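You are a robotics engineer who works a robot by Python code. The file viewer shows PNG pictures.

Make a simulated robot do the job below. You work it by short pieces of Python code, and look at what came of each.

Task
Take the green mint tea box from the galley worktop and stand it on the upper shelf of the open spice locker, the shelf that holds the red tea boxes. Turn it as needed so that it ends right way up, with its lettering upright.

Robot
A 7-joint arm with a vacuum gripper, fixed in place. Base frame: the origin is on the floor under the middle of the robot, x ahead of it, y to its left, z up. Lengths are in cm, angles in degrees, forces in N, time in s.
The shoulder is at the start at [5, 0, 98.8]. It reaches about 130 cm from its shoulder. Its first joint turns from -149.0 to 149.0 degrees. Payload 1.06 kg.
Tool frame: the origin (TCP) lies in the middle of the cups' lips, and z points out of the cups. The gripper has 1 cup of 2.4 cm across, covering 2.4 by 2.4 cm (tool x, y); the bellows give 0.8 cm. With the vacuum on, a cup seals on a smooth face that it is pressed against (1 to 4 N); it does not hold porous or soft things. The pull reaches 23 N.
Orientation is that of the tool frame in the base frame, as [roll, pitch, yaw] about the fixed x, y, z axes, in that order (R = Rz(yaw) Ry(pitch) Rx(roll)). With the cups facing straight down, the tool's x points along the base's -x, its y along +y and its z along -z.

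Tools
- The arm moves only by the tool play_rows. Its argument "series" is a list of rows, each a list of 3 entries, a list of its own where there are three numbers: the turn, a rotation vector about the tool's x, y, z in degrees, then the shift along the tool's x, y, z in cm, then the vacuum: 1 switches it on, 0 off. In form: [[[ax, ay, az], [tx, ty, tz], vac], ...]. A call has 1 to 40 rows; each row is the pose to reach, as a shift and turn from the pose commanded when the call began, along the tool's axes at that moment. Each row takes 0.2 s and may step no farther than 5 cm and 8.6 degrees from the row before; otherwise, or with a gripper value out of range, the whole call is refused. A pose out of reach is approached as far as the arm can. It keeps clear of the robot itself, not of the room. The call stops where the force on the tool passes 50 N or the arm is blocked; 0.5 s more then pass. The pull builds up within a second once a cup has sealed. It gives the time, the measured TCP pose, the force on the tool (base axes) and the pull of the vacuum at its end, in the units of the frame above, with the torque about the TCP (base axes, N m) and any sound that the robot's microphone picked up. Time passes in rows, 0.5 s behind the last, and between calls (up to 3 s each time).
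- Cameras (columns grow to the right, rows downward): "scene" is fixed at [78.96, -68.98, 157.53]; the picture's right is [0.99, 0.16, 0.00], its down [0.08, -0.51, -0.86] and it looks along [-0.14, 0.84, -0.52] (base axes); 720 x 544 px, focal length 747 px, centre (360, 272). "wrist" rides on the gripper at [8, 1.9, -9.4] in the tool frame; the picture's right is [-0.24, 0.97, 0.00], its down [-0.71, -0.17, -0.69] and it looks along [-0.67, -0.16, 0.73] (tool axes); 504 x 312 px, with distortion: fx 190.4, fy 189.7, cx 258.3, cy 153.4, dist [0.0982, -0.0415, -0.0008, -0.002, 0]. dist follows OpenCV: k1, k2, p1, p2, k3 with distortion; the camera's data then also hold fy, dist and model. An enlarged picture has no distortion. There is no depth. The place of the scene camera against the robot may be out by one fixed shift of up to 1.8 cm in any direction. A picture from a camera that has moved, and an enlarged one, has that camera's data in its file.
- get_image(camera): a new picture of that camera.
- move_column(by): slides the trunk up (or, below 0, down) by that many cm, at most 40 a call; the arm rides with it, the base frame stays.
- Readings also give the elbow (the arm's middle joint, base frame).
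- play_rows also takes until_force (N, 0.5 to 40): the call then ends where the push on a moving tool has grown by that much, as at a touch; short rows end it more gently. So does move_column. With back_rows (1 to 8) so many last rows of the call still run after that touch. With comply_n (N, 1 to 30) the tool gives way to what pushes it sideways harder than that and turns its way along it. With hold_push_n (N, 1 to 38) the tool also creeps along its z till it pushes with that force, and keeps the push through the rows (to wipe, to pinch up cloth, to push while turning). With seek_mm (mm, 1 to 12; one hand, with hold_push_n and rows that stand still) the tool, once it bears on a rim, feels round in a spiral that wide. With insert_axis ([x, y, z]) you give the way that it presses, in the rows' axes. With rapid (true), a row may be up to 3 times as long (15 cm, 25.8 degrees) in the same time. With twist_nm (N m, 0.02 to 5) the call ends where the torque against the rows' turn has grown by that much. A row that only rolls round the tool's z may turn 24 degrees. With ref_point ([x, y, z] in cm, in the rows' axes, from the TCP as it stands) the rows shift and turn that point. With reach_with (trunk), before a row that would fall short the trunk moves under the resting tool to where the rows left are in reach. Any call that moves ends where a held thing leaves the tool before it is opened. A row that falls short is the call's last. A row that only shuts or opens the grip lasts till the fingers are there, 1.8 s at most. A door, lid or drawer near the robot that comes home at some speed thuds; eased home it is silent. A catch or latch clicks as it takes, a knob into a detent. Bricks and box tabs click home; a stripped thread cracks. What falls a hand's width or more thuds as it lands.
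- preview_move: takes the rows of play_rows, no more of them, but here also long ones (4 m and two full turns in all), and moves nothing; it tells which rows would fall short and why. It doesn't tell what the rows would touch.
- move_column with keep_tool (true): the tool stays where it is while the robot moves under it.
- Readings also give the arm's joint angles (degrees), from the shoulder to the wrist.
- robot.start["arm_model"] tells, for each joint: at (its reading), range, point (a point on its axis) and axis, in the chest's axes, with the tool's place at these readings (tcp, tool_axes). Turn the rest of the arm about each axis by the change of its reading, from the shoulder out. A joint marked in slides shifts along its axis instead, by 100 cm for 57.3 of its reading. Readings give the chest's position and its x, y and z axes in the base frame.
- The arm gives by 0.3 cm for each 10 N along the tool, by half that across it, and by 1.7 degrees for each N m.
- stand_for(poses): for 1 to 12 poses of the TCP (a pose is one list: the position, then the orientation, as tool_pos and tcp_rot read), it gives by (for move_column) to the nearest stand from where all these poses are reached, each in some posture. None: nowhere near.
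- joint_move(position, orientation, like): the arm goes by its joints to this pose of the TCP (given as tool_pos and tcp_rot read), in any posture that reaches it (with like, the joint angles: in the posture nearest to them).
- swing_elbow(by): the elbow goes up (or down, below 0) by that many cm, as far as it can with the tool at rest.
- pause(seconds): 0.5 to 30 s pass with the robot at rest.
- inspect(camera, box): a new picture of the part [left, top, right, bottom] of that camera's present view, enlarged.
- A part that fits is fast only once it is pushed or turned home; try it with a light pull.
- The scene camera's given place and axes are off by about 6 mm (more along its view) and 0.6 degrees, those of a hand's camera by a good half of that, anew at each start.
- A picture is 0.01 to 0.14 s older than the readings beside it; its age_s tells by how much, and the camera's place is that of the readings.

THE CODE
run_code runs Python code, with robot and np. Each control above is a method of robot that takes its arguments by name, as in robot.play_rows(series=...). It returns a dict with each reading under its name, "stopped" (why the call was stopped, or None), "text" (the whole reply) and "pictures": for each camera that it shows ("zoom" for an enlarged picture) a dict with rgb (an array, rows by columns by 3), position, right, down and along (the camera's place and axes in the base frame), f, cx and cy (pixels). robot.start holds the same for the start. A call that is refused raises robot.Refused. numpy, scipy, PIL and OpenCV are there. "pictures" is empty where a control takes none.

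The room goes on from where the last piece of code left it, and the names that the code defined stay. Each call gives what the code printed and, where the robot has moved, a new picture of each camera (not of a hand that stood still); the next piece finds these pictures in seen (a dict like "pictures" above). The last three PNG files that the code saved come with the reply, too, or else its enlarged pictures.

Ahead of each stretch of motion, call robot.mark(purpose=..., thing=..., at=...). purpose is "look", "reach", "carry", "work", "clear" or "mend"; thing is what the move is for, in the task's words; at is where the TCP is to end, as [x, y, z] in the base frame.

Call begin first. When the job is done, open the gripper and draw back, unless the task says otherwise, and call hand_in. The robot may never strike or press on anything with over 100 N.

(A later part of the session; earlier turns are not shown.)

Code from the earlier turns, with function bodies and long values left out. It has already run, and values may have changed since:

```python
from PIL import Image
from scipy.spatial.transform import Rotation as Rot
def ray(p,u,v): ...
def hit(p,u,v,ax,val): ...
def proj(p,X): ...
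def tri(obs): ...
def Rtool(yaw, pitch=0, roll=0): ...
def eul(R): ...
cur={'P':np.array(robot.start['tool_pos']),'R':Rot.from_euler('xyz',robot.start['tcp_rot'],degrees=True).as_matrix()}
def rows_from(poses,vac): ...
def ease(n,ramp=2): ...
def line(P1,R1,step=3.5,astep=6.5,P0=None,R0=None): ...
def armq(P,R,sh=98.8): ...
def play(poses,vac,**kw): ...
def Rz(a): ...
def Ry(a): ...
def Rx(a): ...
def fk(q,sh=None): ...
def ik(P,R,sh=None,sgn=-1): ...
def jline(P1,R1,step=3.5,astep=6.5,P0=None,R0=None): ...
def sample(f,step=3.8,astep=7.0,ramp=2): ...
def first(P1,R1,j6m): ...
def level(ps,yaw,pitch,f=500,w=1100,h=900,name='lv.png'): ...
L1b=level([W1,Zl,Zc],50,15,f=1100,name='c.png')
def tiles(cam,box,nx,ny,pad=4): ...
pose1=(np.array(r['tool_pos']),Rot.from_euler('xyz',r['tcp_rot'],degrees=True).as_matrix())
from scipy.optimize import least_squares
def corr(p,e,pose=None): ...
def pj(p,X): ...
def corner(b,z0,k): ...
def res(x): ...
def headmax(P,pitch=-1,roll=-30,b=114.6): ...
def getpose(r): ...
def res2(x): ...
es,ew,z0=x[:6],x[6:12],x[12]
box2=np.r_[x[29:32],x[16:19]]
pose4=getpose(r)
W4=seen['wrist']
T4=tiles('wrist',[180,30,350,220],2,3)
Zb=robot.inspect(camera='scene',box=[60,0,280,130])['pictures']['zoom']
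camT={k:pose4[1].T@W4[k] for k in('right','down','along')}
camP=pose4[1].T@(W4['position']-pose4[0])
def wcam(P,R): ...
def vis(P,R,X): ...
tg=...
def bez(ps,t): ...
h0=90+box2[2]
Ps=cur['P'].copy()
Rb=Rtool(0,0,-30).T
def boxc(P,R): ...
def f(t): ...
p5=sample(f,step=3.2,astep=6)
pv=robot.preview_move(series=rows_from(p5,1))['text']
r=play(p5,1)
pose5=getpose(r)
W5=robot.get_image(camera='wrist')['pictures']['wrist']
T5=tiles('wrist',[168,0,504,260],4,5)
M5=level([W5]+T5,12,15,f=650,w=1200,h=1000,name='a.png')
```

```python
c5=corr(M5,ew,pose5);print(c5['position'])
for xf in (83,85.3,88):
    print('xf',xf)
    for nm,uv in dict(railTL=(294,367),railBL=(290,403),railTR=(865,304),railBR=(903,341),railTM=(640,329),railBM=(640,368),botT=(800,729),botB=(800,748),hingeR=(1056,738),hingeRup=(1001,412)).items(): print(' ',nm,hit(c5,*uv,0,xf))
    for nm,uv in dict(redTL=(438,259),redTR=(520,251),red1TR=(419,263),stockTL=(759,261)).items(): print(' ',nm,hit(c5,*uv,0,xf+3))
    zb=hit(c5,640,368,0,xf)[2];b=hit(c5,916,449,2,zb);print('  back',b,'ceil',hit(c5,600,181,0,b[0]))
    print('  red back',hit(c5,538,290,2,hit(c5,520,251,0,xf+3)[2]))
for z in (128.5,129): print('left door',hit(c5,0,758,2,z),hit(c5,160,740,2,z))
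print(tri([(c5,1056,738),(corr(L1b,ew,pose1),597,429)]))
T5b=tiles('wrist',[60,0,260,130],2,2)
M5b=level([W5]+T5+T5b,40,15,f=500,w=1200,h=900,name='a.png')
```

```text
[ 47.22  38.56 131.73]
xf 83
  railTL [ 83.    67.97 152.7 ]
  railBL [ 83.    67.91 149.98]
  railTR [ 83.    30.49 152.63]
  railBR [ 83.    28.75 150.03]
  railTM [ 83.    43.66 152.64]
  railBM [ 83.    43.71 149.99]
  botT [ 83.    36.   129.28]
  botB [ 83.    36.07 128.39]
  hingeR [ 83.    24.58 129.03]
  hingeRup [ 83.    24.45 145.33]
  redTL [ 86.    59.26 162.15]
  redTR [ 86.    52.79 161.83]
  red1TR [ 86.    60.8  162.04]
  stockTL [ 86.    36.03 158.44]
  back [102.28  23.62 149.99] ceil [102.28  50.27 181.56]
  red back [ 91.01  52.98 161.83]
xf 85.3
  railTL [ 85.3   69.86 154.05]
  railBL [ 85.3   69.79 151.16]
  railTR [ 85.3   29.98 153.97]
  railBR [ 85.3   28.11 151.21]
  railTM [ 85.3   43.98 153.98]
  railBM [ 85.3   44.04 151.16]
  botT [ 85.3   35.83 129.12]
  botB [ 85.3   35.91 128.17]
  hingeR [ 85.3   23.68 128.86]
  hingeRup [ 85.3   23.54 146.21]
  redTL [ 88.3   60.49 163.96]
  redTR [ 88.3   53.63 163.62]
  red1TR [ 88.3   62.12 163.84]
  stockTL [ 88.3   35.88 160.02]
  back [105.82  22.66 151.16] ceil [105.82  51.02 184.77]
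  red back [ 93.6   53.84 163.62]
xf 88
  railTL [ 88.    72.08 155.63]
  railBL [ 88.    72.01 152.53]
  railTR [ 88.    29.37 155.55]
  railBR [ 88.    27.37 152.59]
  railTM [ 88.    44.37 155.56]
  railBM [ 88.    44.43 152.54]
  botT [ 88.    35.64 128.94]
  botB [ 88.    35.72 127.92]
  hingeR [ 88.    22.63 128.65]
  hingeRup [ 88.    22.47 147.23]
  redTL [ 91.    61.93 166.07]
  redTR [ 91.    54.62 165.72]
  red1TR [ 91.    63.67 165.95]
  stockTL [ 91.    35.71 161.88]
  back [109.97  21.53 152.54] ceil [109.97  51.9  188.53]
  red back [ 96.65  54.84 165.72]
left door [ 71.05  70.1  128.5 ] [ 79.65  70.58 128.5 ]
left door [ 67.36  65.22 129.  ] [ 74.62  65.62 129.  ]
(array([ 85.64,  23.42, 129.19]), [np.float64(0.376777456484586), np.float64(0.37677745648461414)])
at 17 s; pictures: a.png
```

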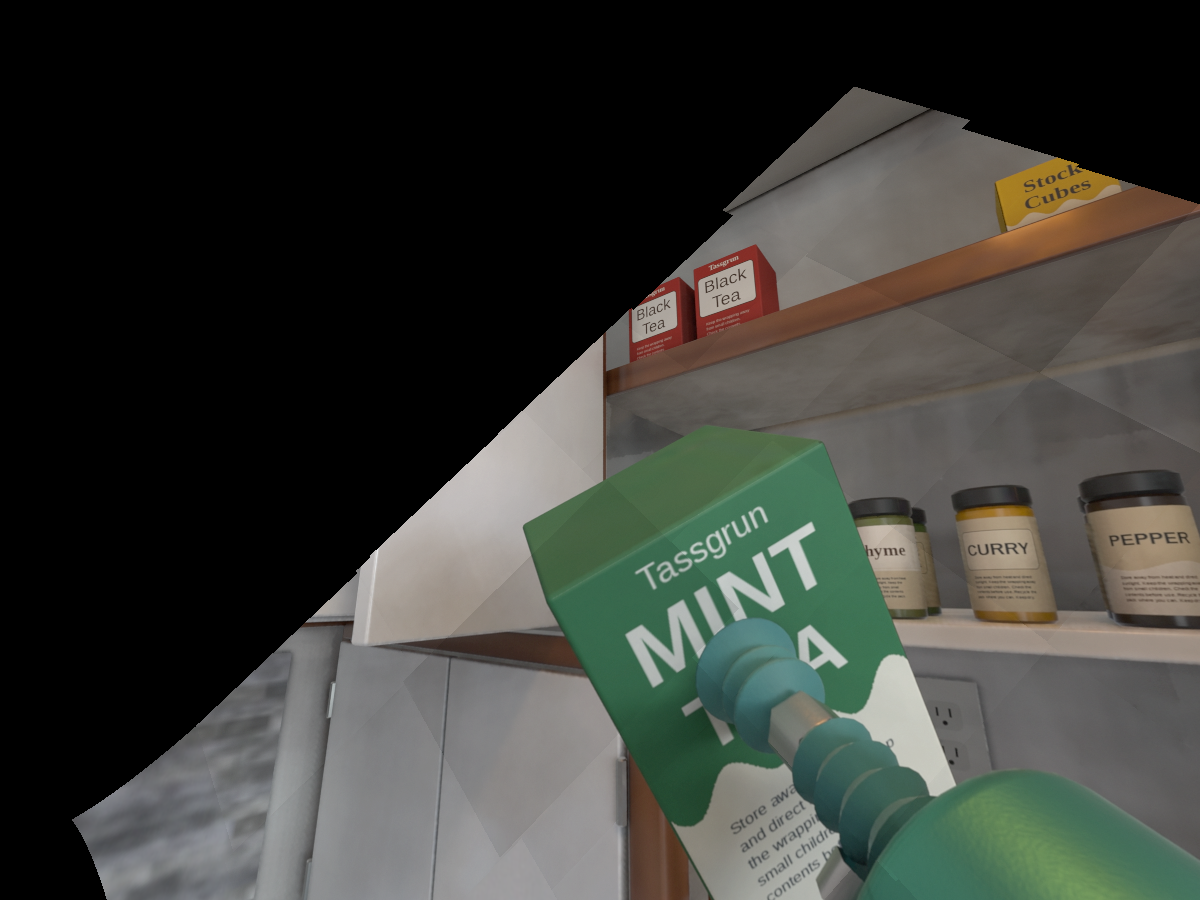

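```python
P6=np.array([73,45.3,164.]);R6=Rtool(0,0,-30)
q0=ik(cur['P'],cur['R']);q1=ik(P6,R6,sgn=1);print(q0,q1,ik(P6,R6),ik([90.5,45.3,159.7],R6,sgn=1))
p6=sample(lambda t:fk(q0+t*(q1-q0)),step=3.2,astep=6)
for P,R in p6:
    c=boxc(P,R);print(P,'box',c.min(0),c.max(0),'cam',wcam(P,R)['position'],'bend',ik(P,R)[3:])
print(robot.preview_move(series=rows_from(p6+[(np.array([90.5,45.3,163]),R6),(np.array([90.5,45.3,159]),R6)],1))['text'])
```

```text
[ 33.86   2.41  52.71 135.29 -28.38 -12.7 ] [ 42.93  33.16  79.45 120.45  52.19  16.19] [  42.93   33.16   79.45  -59.55  -52.19 -163.81] [ 34.38  26.02  89.26 122.66  42.13  19.17]
[ 59.74  44.37 130.5 ] box [ 55.03  41.3  123.05] [ 69.    51.03 137.38] cam [ 48.48  39.37 132.05] bend [134.93 -26.44 -12.01]
[ 61.49  45.21 131.8 ] box [ 56.92  41.88 124.28] [ 70.73  51.94 138.56] cam [ 50.1   40.68 133.82] bend [134.06 -21.68 -10.3 ]
[ 63.65  46.16 133.7 ] box [ 59.3   42.5  126.09] [ 72.82  52.95 140.29] cam [ 52.15  42.28 136.29] bend [132.91 -15.44  -8.06]
[ 65.67  46.95 135.81] box [ 61.57  42.99 128.14] [ 74.71  53.74 142.23] cam [ 54.09  43.75 138.95] bend [131.75  -9.13  -5.8 ]
[ 67.52  47.55 138.13] box [ 63.69  43.35 130.42] [ 76.38  54.3  144.37] cam [ 55.92  45.06 141.8 ] bend [130.58  -2.78  -3.52]
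[ 69.15  47.98 140.64] box [ 65.64  43.57 132.92] [ 77.79  54.6  146.69] cam [ 57.6   46.19 144.82] bend [-50.59  -3.58 178.76]
[ 70.56  48.21 143.31] box [ 67.39  43.67 135.6 ] [ 78.92  54.66 149.16] cam [ 59.1   47.13 147.98] bend [ -51.76   -9.93 -178.97]
[ 71.71  48.26 146.11] box [ 68.9   43.65 138.43] [ 79.75  54.46 151.75] cam [ 60.41  47.85 151.24] bend [ -52.92  -16.22 -176.71]
[ 72.59  48.14 149.  ] box [ 70.16  43.53 141.37] [ 80.27  54.03 154.42] cam [ 61.51  48.36 154.59] bend [ -54.07  -22.43 -174.48]
[ 73.2   47.85 151.95] box [ 71.15  43.32 144.39] [ 80.48  53.37 157.13] cam [ 62.38  48.64 157.99] bend [ -55.19  -28.54 -172.29]
[ 73.54  47.41 154.93] box [ 71.88  43.03 147.47] [ 80.41  52.5  159.85] cam [ 63.03  48.72 161.39] bend [ -56.29  -34.53 -170.14]
[ 73.62  46.84 157.9 ] box [ 72.35  42.68 150.56] [ 80.05  51.46 162.55] cam [ 63.45  48.6  164.79] bend [ -57.37  -40.39 -168.04]
[ 73.45  46.16 160.84] box [ 72.55  42.28 153.66] [ 79.44  50.26 165.19] cam [ 63.64  48.3  168.15] bend [ -58.43  -46.11 -165.99]
[ 73.16  45.56 163.09] box [ 72.55  41.94 156.03] [ 78.8   49.24 167.19] cam [ 63.65  47.94 170.7 ] bend [ -59.22  -50.44 -164.44]
[ 73.   45.3 164. ] box [ 72.5  41.8 157. ] [ 78.5  48.8 168. ] cam [ 63.61  47.77 171.74] bend [ -59.55  -52.19 -163.81]
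every row is in reach
at 17 s; pictures: scene, wrist
```

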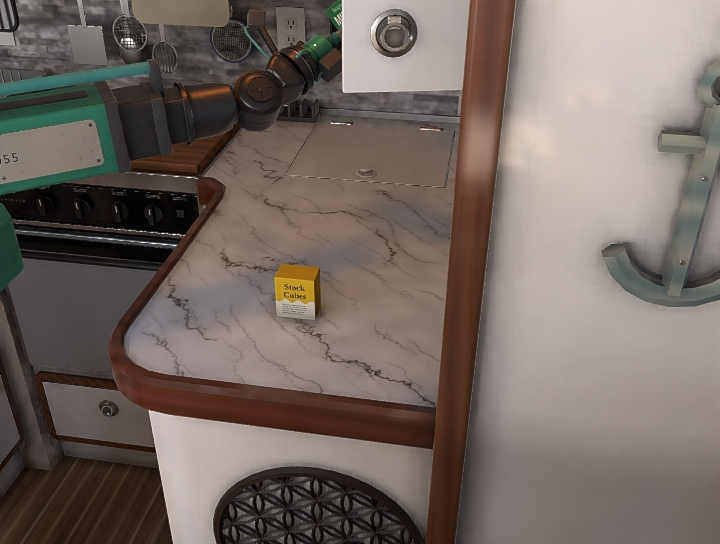

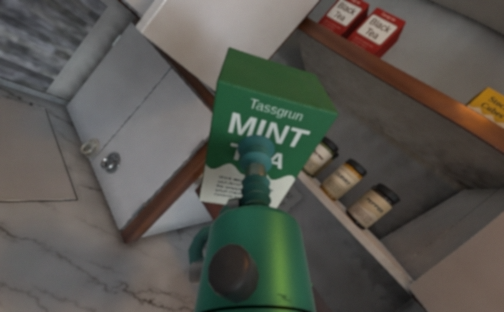

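```python
P6=np.array([71,45.3,164.]);q1=ik(P6,R6,sgn=1)
p6=sample(lambda t:fk(q0+t*(q1-q0)),step=3.0,astep=5.5)
pv=robot.preview_move(series=rows_from(p6,1))['text'];print(pv)
robot.mark(purpose='carry',thing='green mint tea box',at=[71,45.3,164])
if pv.startswith('every'):
    r=play(p6,1)
    pose6=getpose(r);W6=robot.get_image(camera='wrist')['pictures']['wrist']
    T6=tiles('wrist',[0,0,504,240],6,4)
    M6=level([W6]+T6,-5,-25,f=560,w=1300,h=950,name='a.png')
```

```text
every row is in reach
clock: 20.0
tool_pos: [71.08, 45.27, 163.79]
tcp_rot: [89.8, -60.0, 89.8]
contact_force: [0.9, 0.1, -1.7]
torque: [-0.04, 0.06, 0.01]
pull: 23.3
joint angles: [-44.2, 123.6, 9.3, 8.0, 119.4, 53.5, 16.5]
elbow: [45.83, 39.71, 158.03]
joints allow a turn about the tool's z of: [150.0, -180.0]
trunk travel left (down, up): [-70.0, 1.0]
chest position: [-0.1, 0.03, 120.55]
chest axes: [[1.0, 0.0, 0.0], [0.0, 1.0, -0.0001], [0.0, 0.0001, 1.0]]
at 20 s; pictures: scene, wrist, a.png
```

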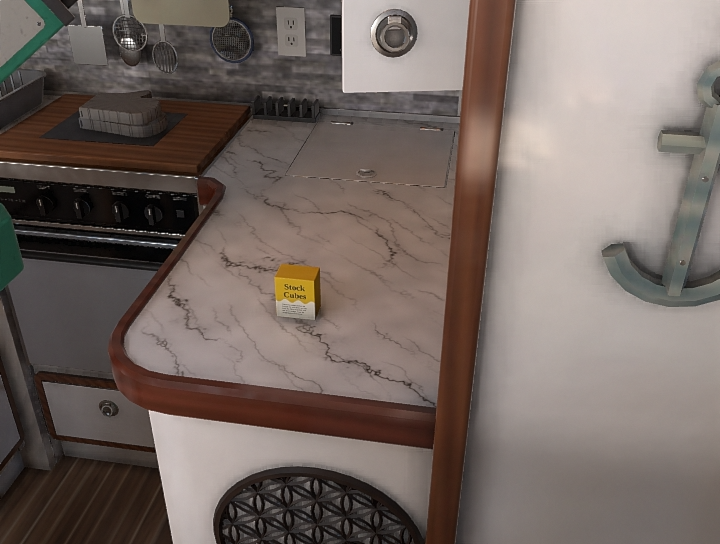

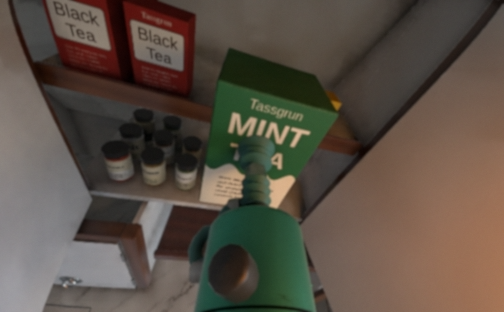

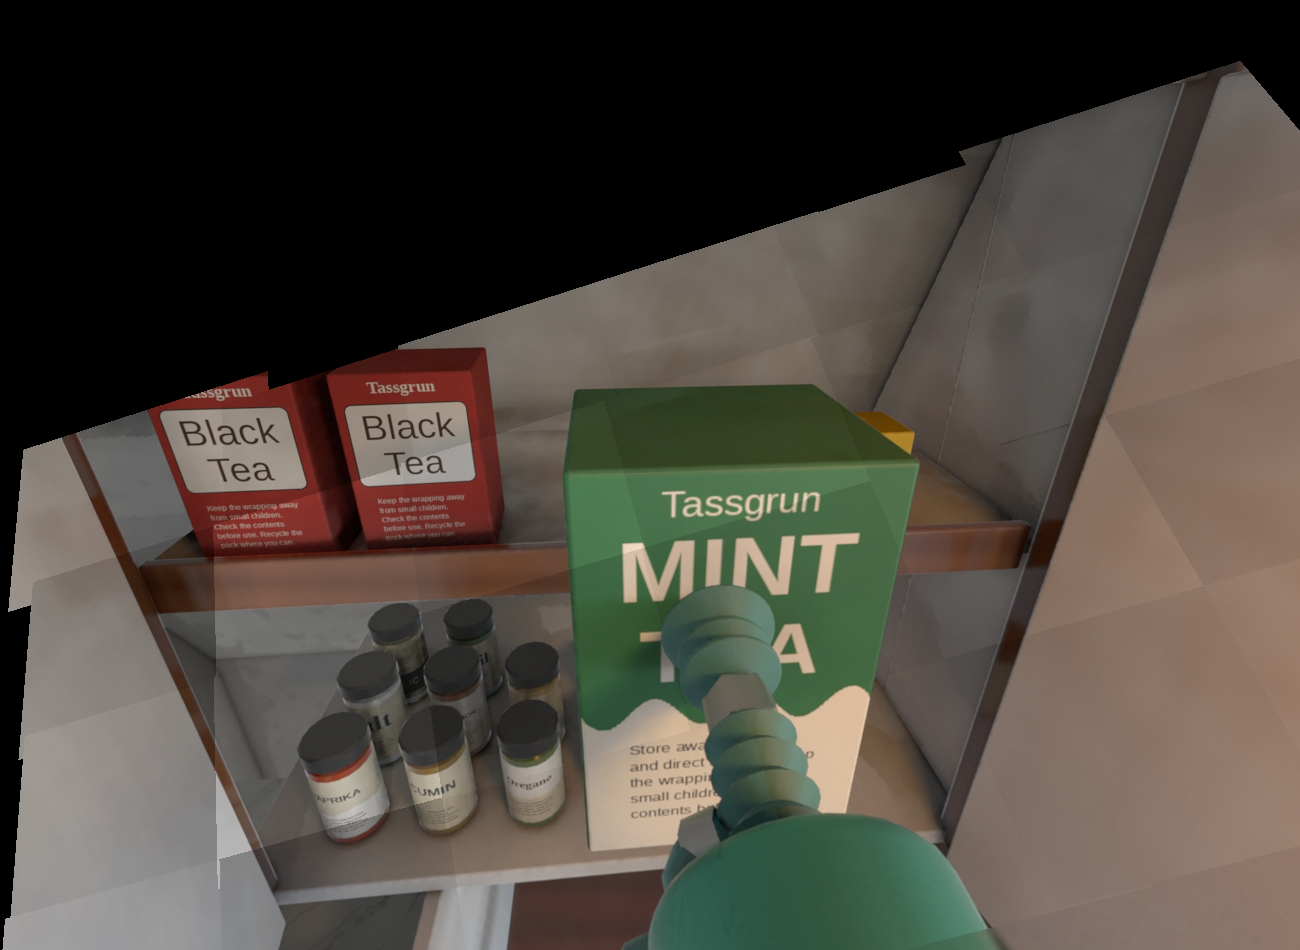

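```python
for nm,e in(('corr',ew),('raw',np.zeros(6))):
    c5=corr(M5,e,pose5);c6=corr(M6,e,pose6);print(nm)
    for k,(a,b) in dict(redTL=((438,259),(327,374)),redTR=((520,251),(472,371)),redTRb=((538,290),(485,348)),lblTR=((513,267),(465,402)),lblBL=((440,325),(362,487)),railTL=((294,367),(139,566)),railBL=((290,403),(158,613))).items():
        X,er=tri([(c5,*a),(c6,*b)]);print(' ',k,X,np.array(er))
    for k,(a,b,us) in dict(top=((294,367),(865,304),[(300,559),(560,548),(915,530),(1025,525)]),bot=((290,403),(903,341),[(300,606),(560,593),(905,575),(1018,568)])).items():
        o,d1=ray(c5,*a);_,d2=ray(c5,*b);n=np.cross(d1,d2)
        for uv in us:
            oo,d=ray(c6,*uv);print('  rail',k,oo+d*((o-oo)@n)/(d@n))
    print('  stock',hit(c6,913,431,2,160),hit(c6,880,412,2,160))
    obs=dict(TFL=(564,471),TFR=(919,461),TBR=(813,384),TBL=(574,390),BFL=(589,851))
    def cb(v,k):return v[:3]+Rot.from_rotvec(v[3:],degrees=True).as_matrix()@np.array([0 if k[1]=='F' else box2[4],box2[3]/2*(1 if k[2]=='L' else -1),box2[5] if k[0]=='T' else 0])
    s_=least_squares(lambda v:np.concatenate([pj(c6,cb(v,k))-uv for k,uv in obs.items()]),np.r_[pose6[0]-[0.5,0,7],0,0,0])
    print('  box bottom front rel TCP',s_.x[:3]-pose6[0],'rot',s_.x[3:],s_.fun)
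```

```text
corr
  redTL [ 89.86  61.31 165.18] [0.01 0.01]
  redTR [ 90.21  54.34 165.1 ] [0.01 0.01]
  redTRb [ 95.79  54.62 165.12] [0.06 0.06]
  lblTR [ 90.    54.83 163.54] [0.03 0.03]
  lblBL [ 89.82  60.79 158.99] [0.08 0.08]
  railTL [ 88.1   72.15 155.68] [0.01 0.01]
  railBL [ 88.16  72.22 152.64] [0.06 0.06]
  rail top [ 88.1   64.12 155.67]
  rail top [ 88.08  50.39 155.63]
  rail top [ 88.22  29.85 155.67]
  rail top [ 88.23  23.02 155.67]
  rail bot [ 88.14  64.89 152.61]
  rail bot [ 88.09  50.58 152.61]
  rail bot [ 88.08  29.92 152.63]
  rail bot [ 88.14  22.65 152.67]
  stock [ 93.05  28.27 160.  ] [ 96.92  28.58 160.  ]
  box bottom front rel TCP [-0.37 -0.16 -6.81] rot [0.13 0.9  0.04] [-0.02  0.88 -0.05 -0.81 -0.22  0.36  0.73 -0.64 -0.4   0.11]
raw
  redTL [ 90.39  61.37 164.45] [0.01 0.01]
  redTR [ 90.68  54.37 164.36] [0.02 0.02]
  redTRb [ 96.25  54.64 164.36] [0.03 0.03]
  lblTR [ 90.45  54.86 162.8 ] [0.01 0.01]
  lblBL [ 90.22  60.81 158.25] [0.12 0.12]
  railTL [ 88.49  72.17 154.96] [0.11 0.11]
  railBL [ 88.5   72.21 151.92] [0.19 0.19]
  rail top [ 88.45  64.21 154.91]
  rail top [ 88.36  50.36 154.9 ]
  rail top [ 88.39  29.8  154.97]
  rail top [ 88.37  23.01 154.98]
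  rail bot [ 88.43  64.97 151.85]
  rail bot [ 88.32  50.56 151.88]
  rail bot [ 88.2   29.9  151.95]
  rail bot [ 88.23  22.68 152.  ]
  stock [ 91.38  29.37 160.  ] [ 94.95  29.71 160.  ]
  box bottom front rel TCP [-0.2  -0.22 -7.35] rot [0.24 1.3  0.08] [-0.02  0.88 -0.05 -0.81 -0.22  0.36  0.73 -0.64 -0.4   0.11]
at 20 s; pictures: none, as the robot has not moved
```

```python
Ps=cur['P'].copy();R7=Rtool(0,1,-30)
def f(t):return bez([Ps,[80,45.8,165.3],[91,46.2,165],[92,46.2,165],[92,46.2,163.2]],t),Rtool(0,min(1,2*t),-30)
p7=sample(f,step=1.9,ramp=3)
for P,R in p7:print(P,boxc(P,R).min(0))
pv=robot.preview_move(series=rows_from(p7,1))['text'];print(pv)
robot.mark(purpose='carry',thing='green mint tea box',at=[92,46.2,161])
if pv.startswith('every'):
    r=play(p7,1)
    pose7=getpose(r);W7=robot.get_image(camera='wrist')['pictures']['wrist']
    T7=tiles('wrist',[0,0,504,280],5,4)
    M7=level([W7]+T7,-8,-40,f=560,w=1300,h=950,name='a.png')
```

```text
[ 71.39  45.32 164.05] [ 70.89  41.82 157.05]
[ 72.33  45.37 164.18] [ 71.83  41.87 157.18]
[ 73.84  45.45 164.35] [ 73.33  41.95 157.35]
[ 75.62  45.54 164.52] [ 75.11  42.04 157.51]
[ 77.41  45.62 164.65] [ 76.89  42.12 157.65]
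[ 79.2   45.71 164.76] [ 78.67  42.21 157.76]
[ 80.99  45.79 164.84] [ 80.46  42.29 157.84]
[ 82.79  45.86 164.9 ] [ 82.24  42.36 157.89]
[ 84.58  45.94 164.93] [ 84.03  42.44 157.92]
[ 86.38  46.01 164.92] [ 85.81  42.51 157.91]
[ 88.17  46.08 164.87] [ 87.6   42.58 157.86]
[ 89.96  46.14 164.71] [ 89.39  42.64 157.7 ]
[ 91.42  46.19 164.32] [ 90.85  42.69 157.31]
[ 91.97  46.2  163.59] [ 91.4   42.7  156.58]
[ 92.   46.2 163.2] [ 91.43  42.7  156.19]
every row is in reach
clock: 23.4
tool_pos: [92.0, 46.18, 162.98]
tcp_rot: [88.2, -60.1, 91.2]
contact_force: [-0.4, -0.8, -1.9]
torque: [0.01, 0.04, 0.0]
pull: 23.3
joint angles: [-34.3, 117.2, 13.3, 12.1, 122.5, 42.3, 18.7]
elbow: [65.76, 41.26, 158.02]
joints allow a turn about the tool's z of: [150.0, -190.0]
trunk travel left (down, up): [-70.0, 1.0]
chest position: [-0.09, 0.04, 120.55]
chest axes: [[1.0, 0.0, -0.0001], [0.0, 1.0, -0.0002], [0.0001, 0.0002, 1.0]]
at 23 s; pictures: scene, wrist, a.png
```

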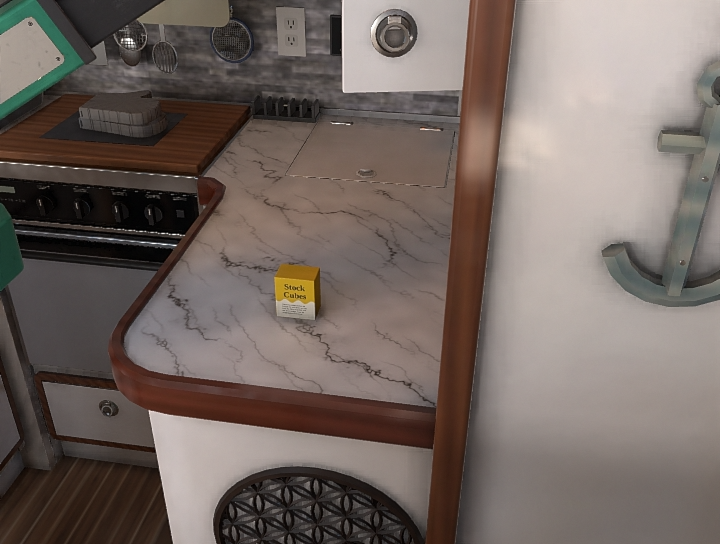

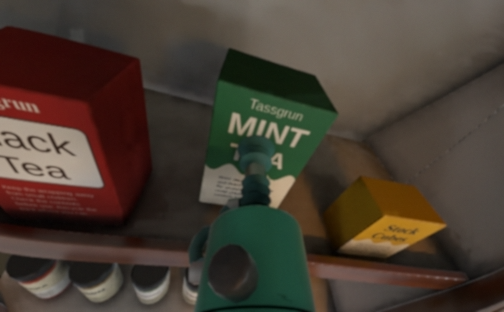

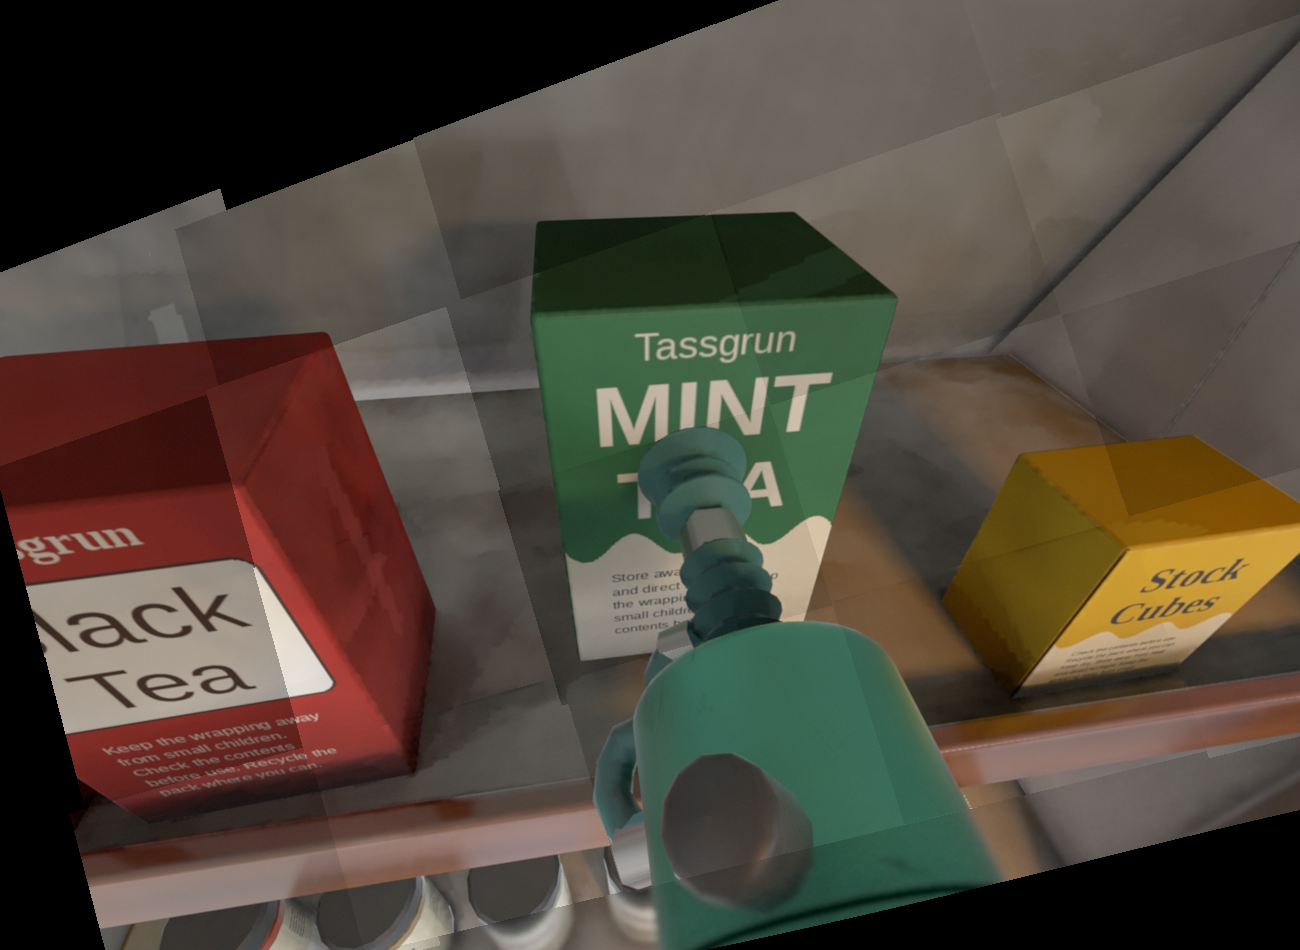

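```python
c7=corr(M7,ew,pose7);c5=corr(M5,ew,pose5);c6=corr(M6,ew,pose6)
X,er=tri([(c5,520,251),(c6,472,371),(c7,243,487)]);print('red top',X,np.array(er),'bottom',hit(c7,413,772,0,X[0]),hit(c7,413,772,1,X[1]))
X,er=tri([(c5,759,261),(c7,1128,549)]);print('stock top',X,np.array(er),'bottom',hit(c7,1014,694,1,X[1]))
print('rail back',hit(c7,400,806,2,155.65),'front',hit(c7,400,828,2,155.65))
p8=[(np.array([92,46.2,z]),R7) for z in (162.8,162.35,161.95,161.65,161.4,161.2,161.0,160.8,160.6,160.4,160.2,160.0)]
r=play(p8,1,until_force=3)
```

```text
red top [ 90.12  54.34 165.08] [0.05 0.04 0.05] bottom [ 90.12  54.5  154.19] [ 89.9   54.34 154.67]
stock top [ 89.86  35.83 161.04] [0.07 0.07] bottom [ 89.9   35.83 154.21]
rail back [ 88.64  54.18 155.65] front [ 88.13  54.08 155.65]
clock: 25.5
tool_pos: [92.16, 46.23, 161.17]
tcp_rot: [88.0, -60.0, 91.4]
contact_force: [-0.4, 1.4, 1.4]
torque: [-0.02, 0.02, 0.02]
pull: 23.0
joint angles: [-34.3, 116.1, 13.1, 11.8, 121.6, 41.7, 20.0]
elbow: [65.45, 41.08, 156.51]
joints allow a turn about the tool's z of: [150.0, -190.0]
trunk travel left (down, up): [-70.0, 1.0]
chest position: [-0.12, 0.03, 120.54]
chest axes: [[1.0, 0.0001, 0.0002], [-0.0001, 1.0, -0.0002], [-0.0002, 0.0002, 1.0]]
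stopped in row 8: the force on the tool changed by as much as was asked; the commanded pose now lies on the row's line, as far along as the tool got
at 26 s; pictures: scene, wrist
```

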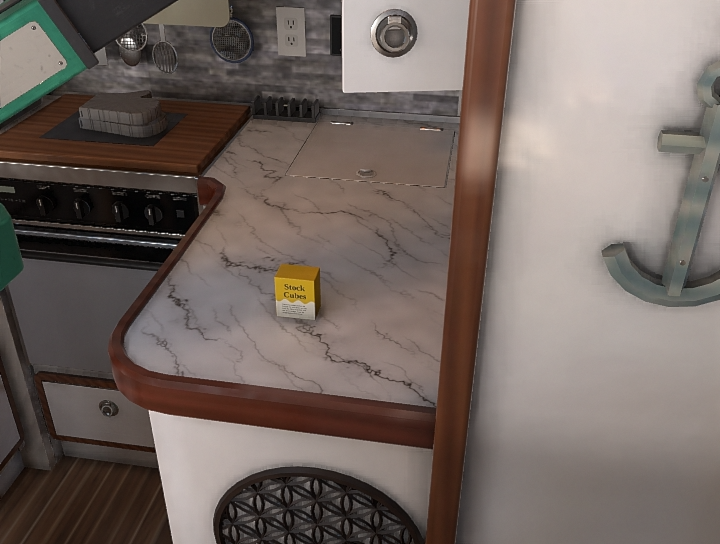

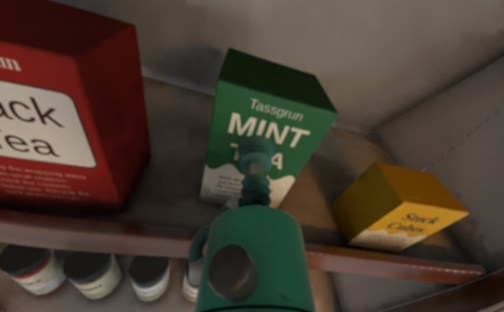

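```python
Ps=cur['P'].copy();Rs=cur['R'].copy()
p9=[(Ps+np.array([-d,0,0]),Rs) for d in (0,0.05,0.15,0.35,0.8)]
p9+=line([75,46.2,163],Rs,step=3.0,P0=p9[-1][0],R0=Rs)
robot.mark(purpose='clear',thing='green mint tea box',at=[75,46.2,163])
r=play(p9,0)
pose9=getpose(r);W9=robot.get_image(camera='wrist')['pictures']['wrist']
T9=tiles('wrist',[20,0,420,200],4,3)
M9=level([W9]+T9,-3,-25,f=750,w=1300,h=850,name='a.png')
```

```text
clock: 28.9
tool_pos: [74.94, 46.23, 162.95]
tcp_rot: [88.0, -60.0, 91.4]
contact_force: [0.1, -0.2, 0.6]
torque: [0.0, 0.02, 0.0]
pull: 0.0
joint angles: [-42.3, 121.5, 9.9, 8.7, 118.7, 50.5, 18.4]
elbow: [49.3, 40.5, 157.29]
joints allow a turn about the tool's z of: [150.0, -190.0]
trunk travel left (down, up): [-70.0, 1.0]
chest position: [-0.12, 0.03, 120.55]
chest axes: [[1.0, 0.0, 0.0002], [0.0, 1.0, -0.0001], [-0.0002, 0.0001, 1.0]]
at 29 s; pictures: scene, wrist, a.png
```

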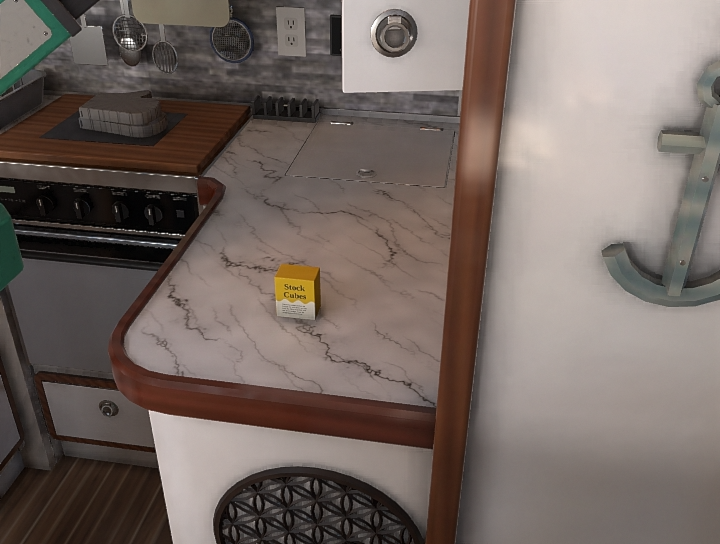

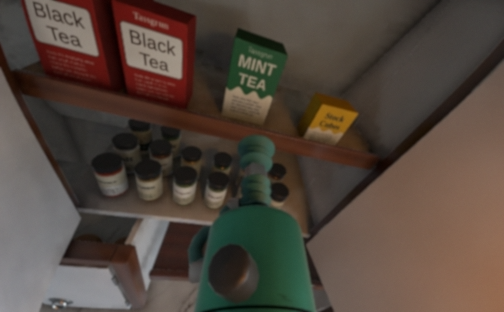

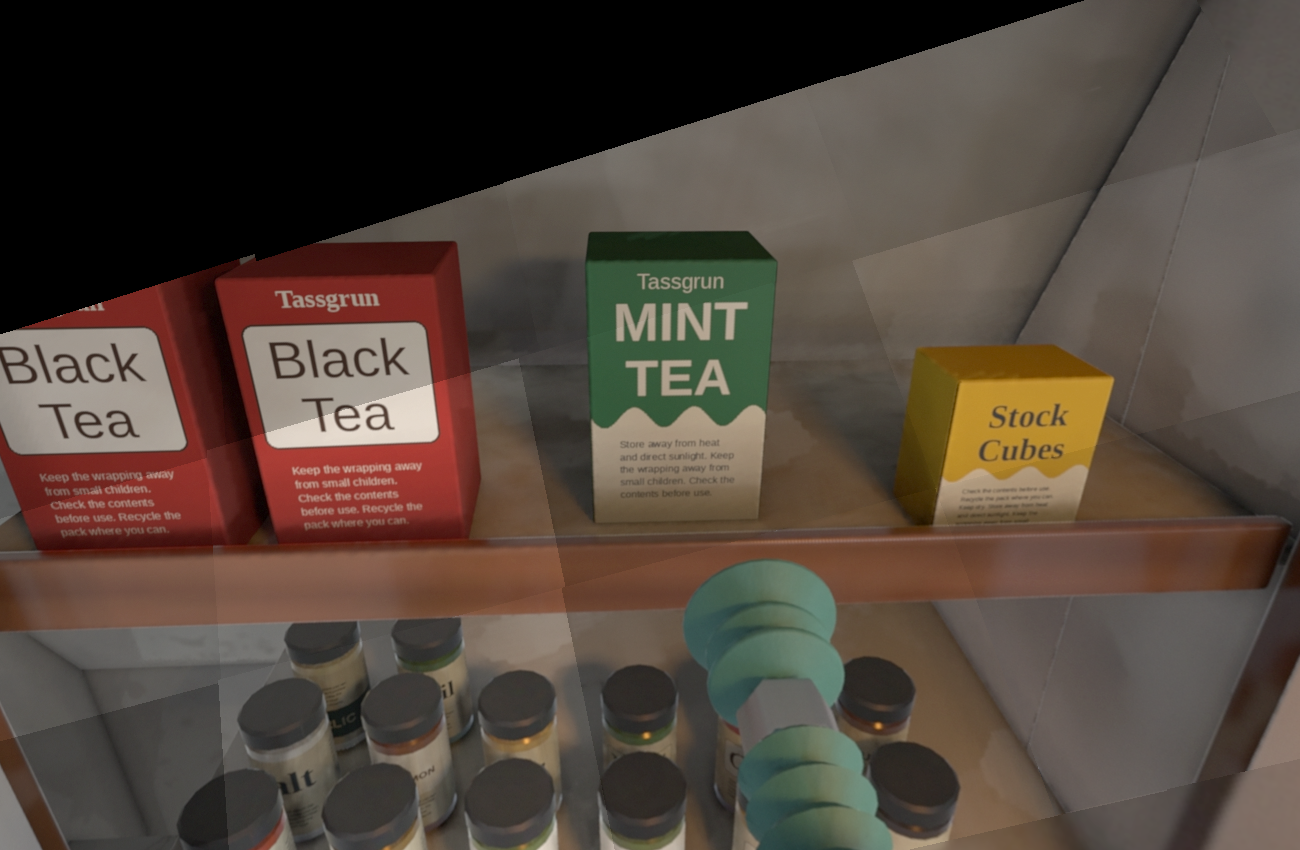

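Request:
hand_in()

```text
Handed in.
```

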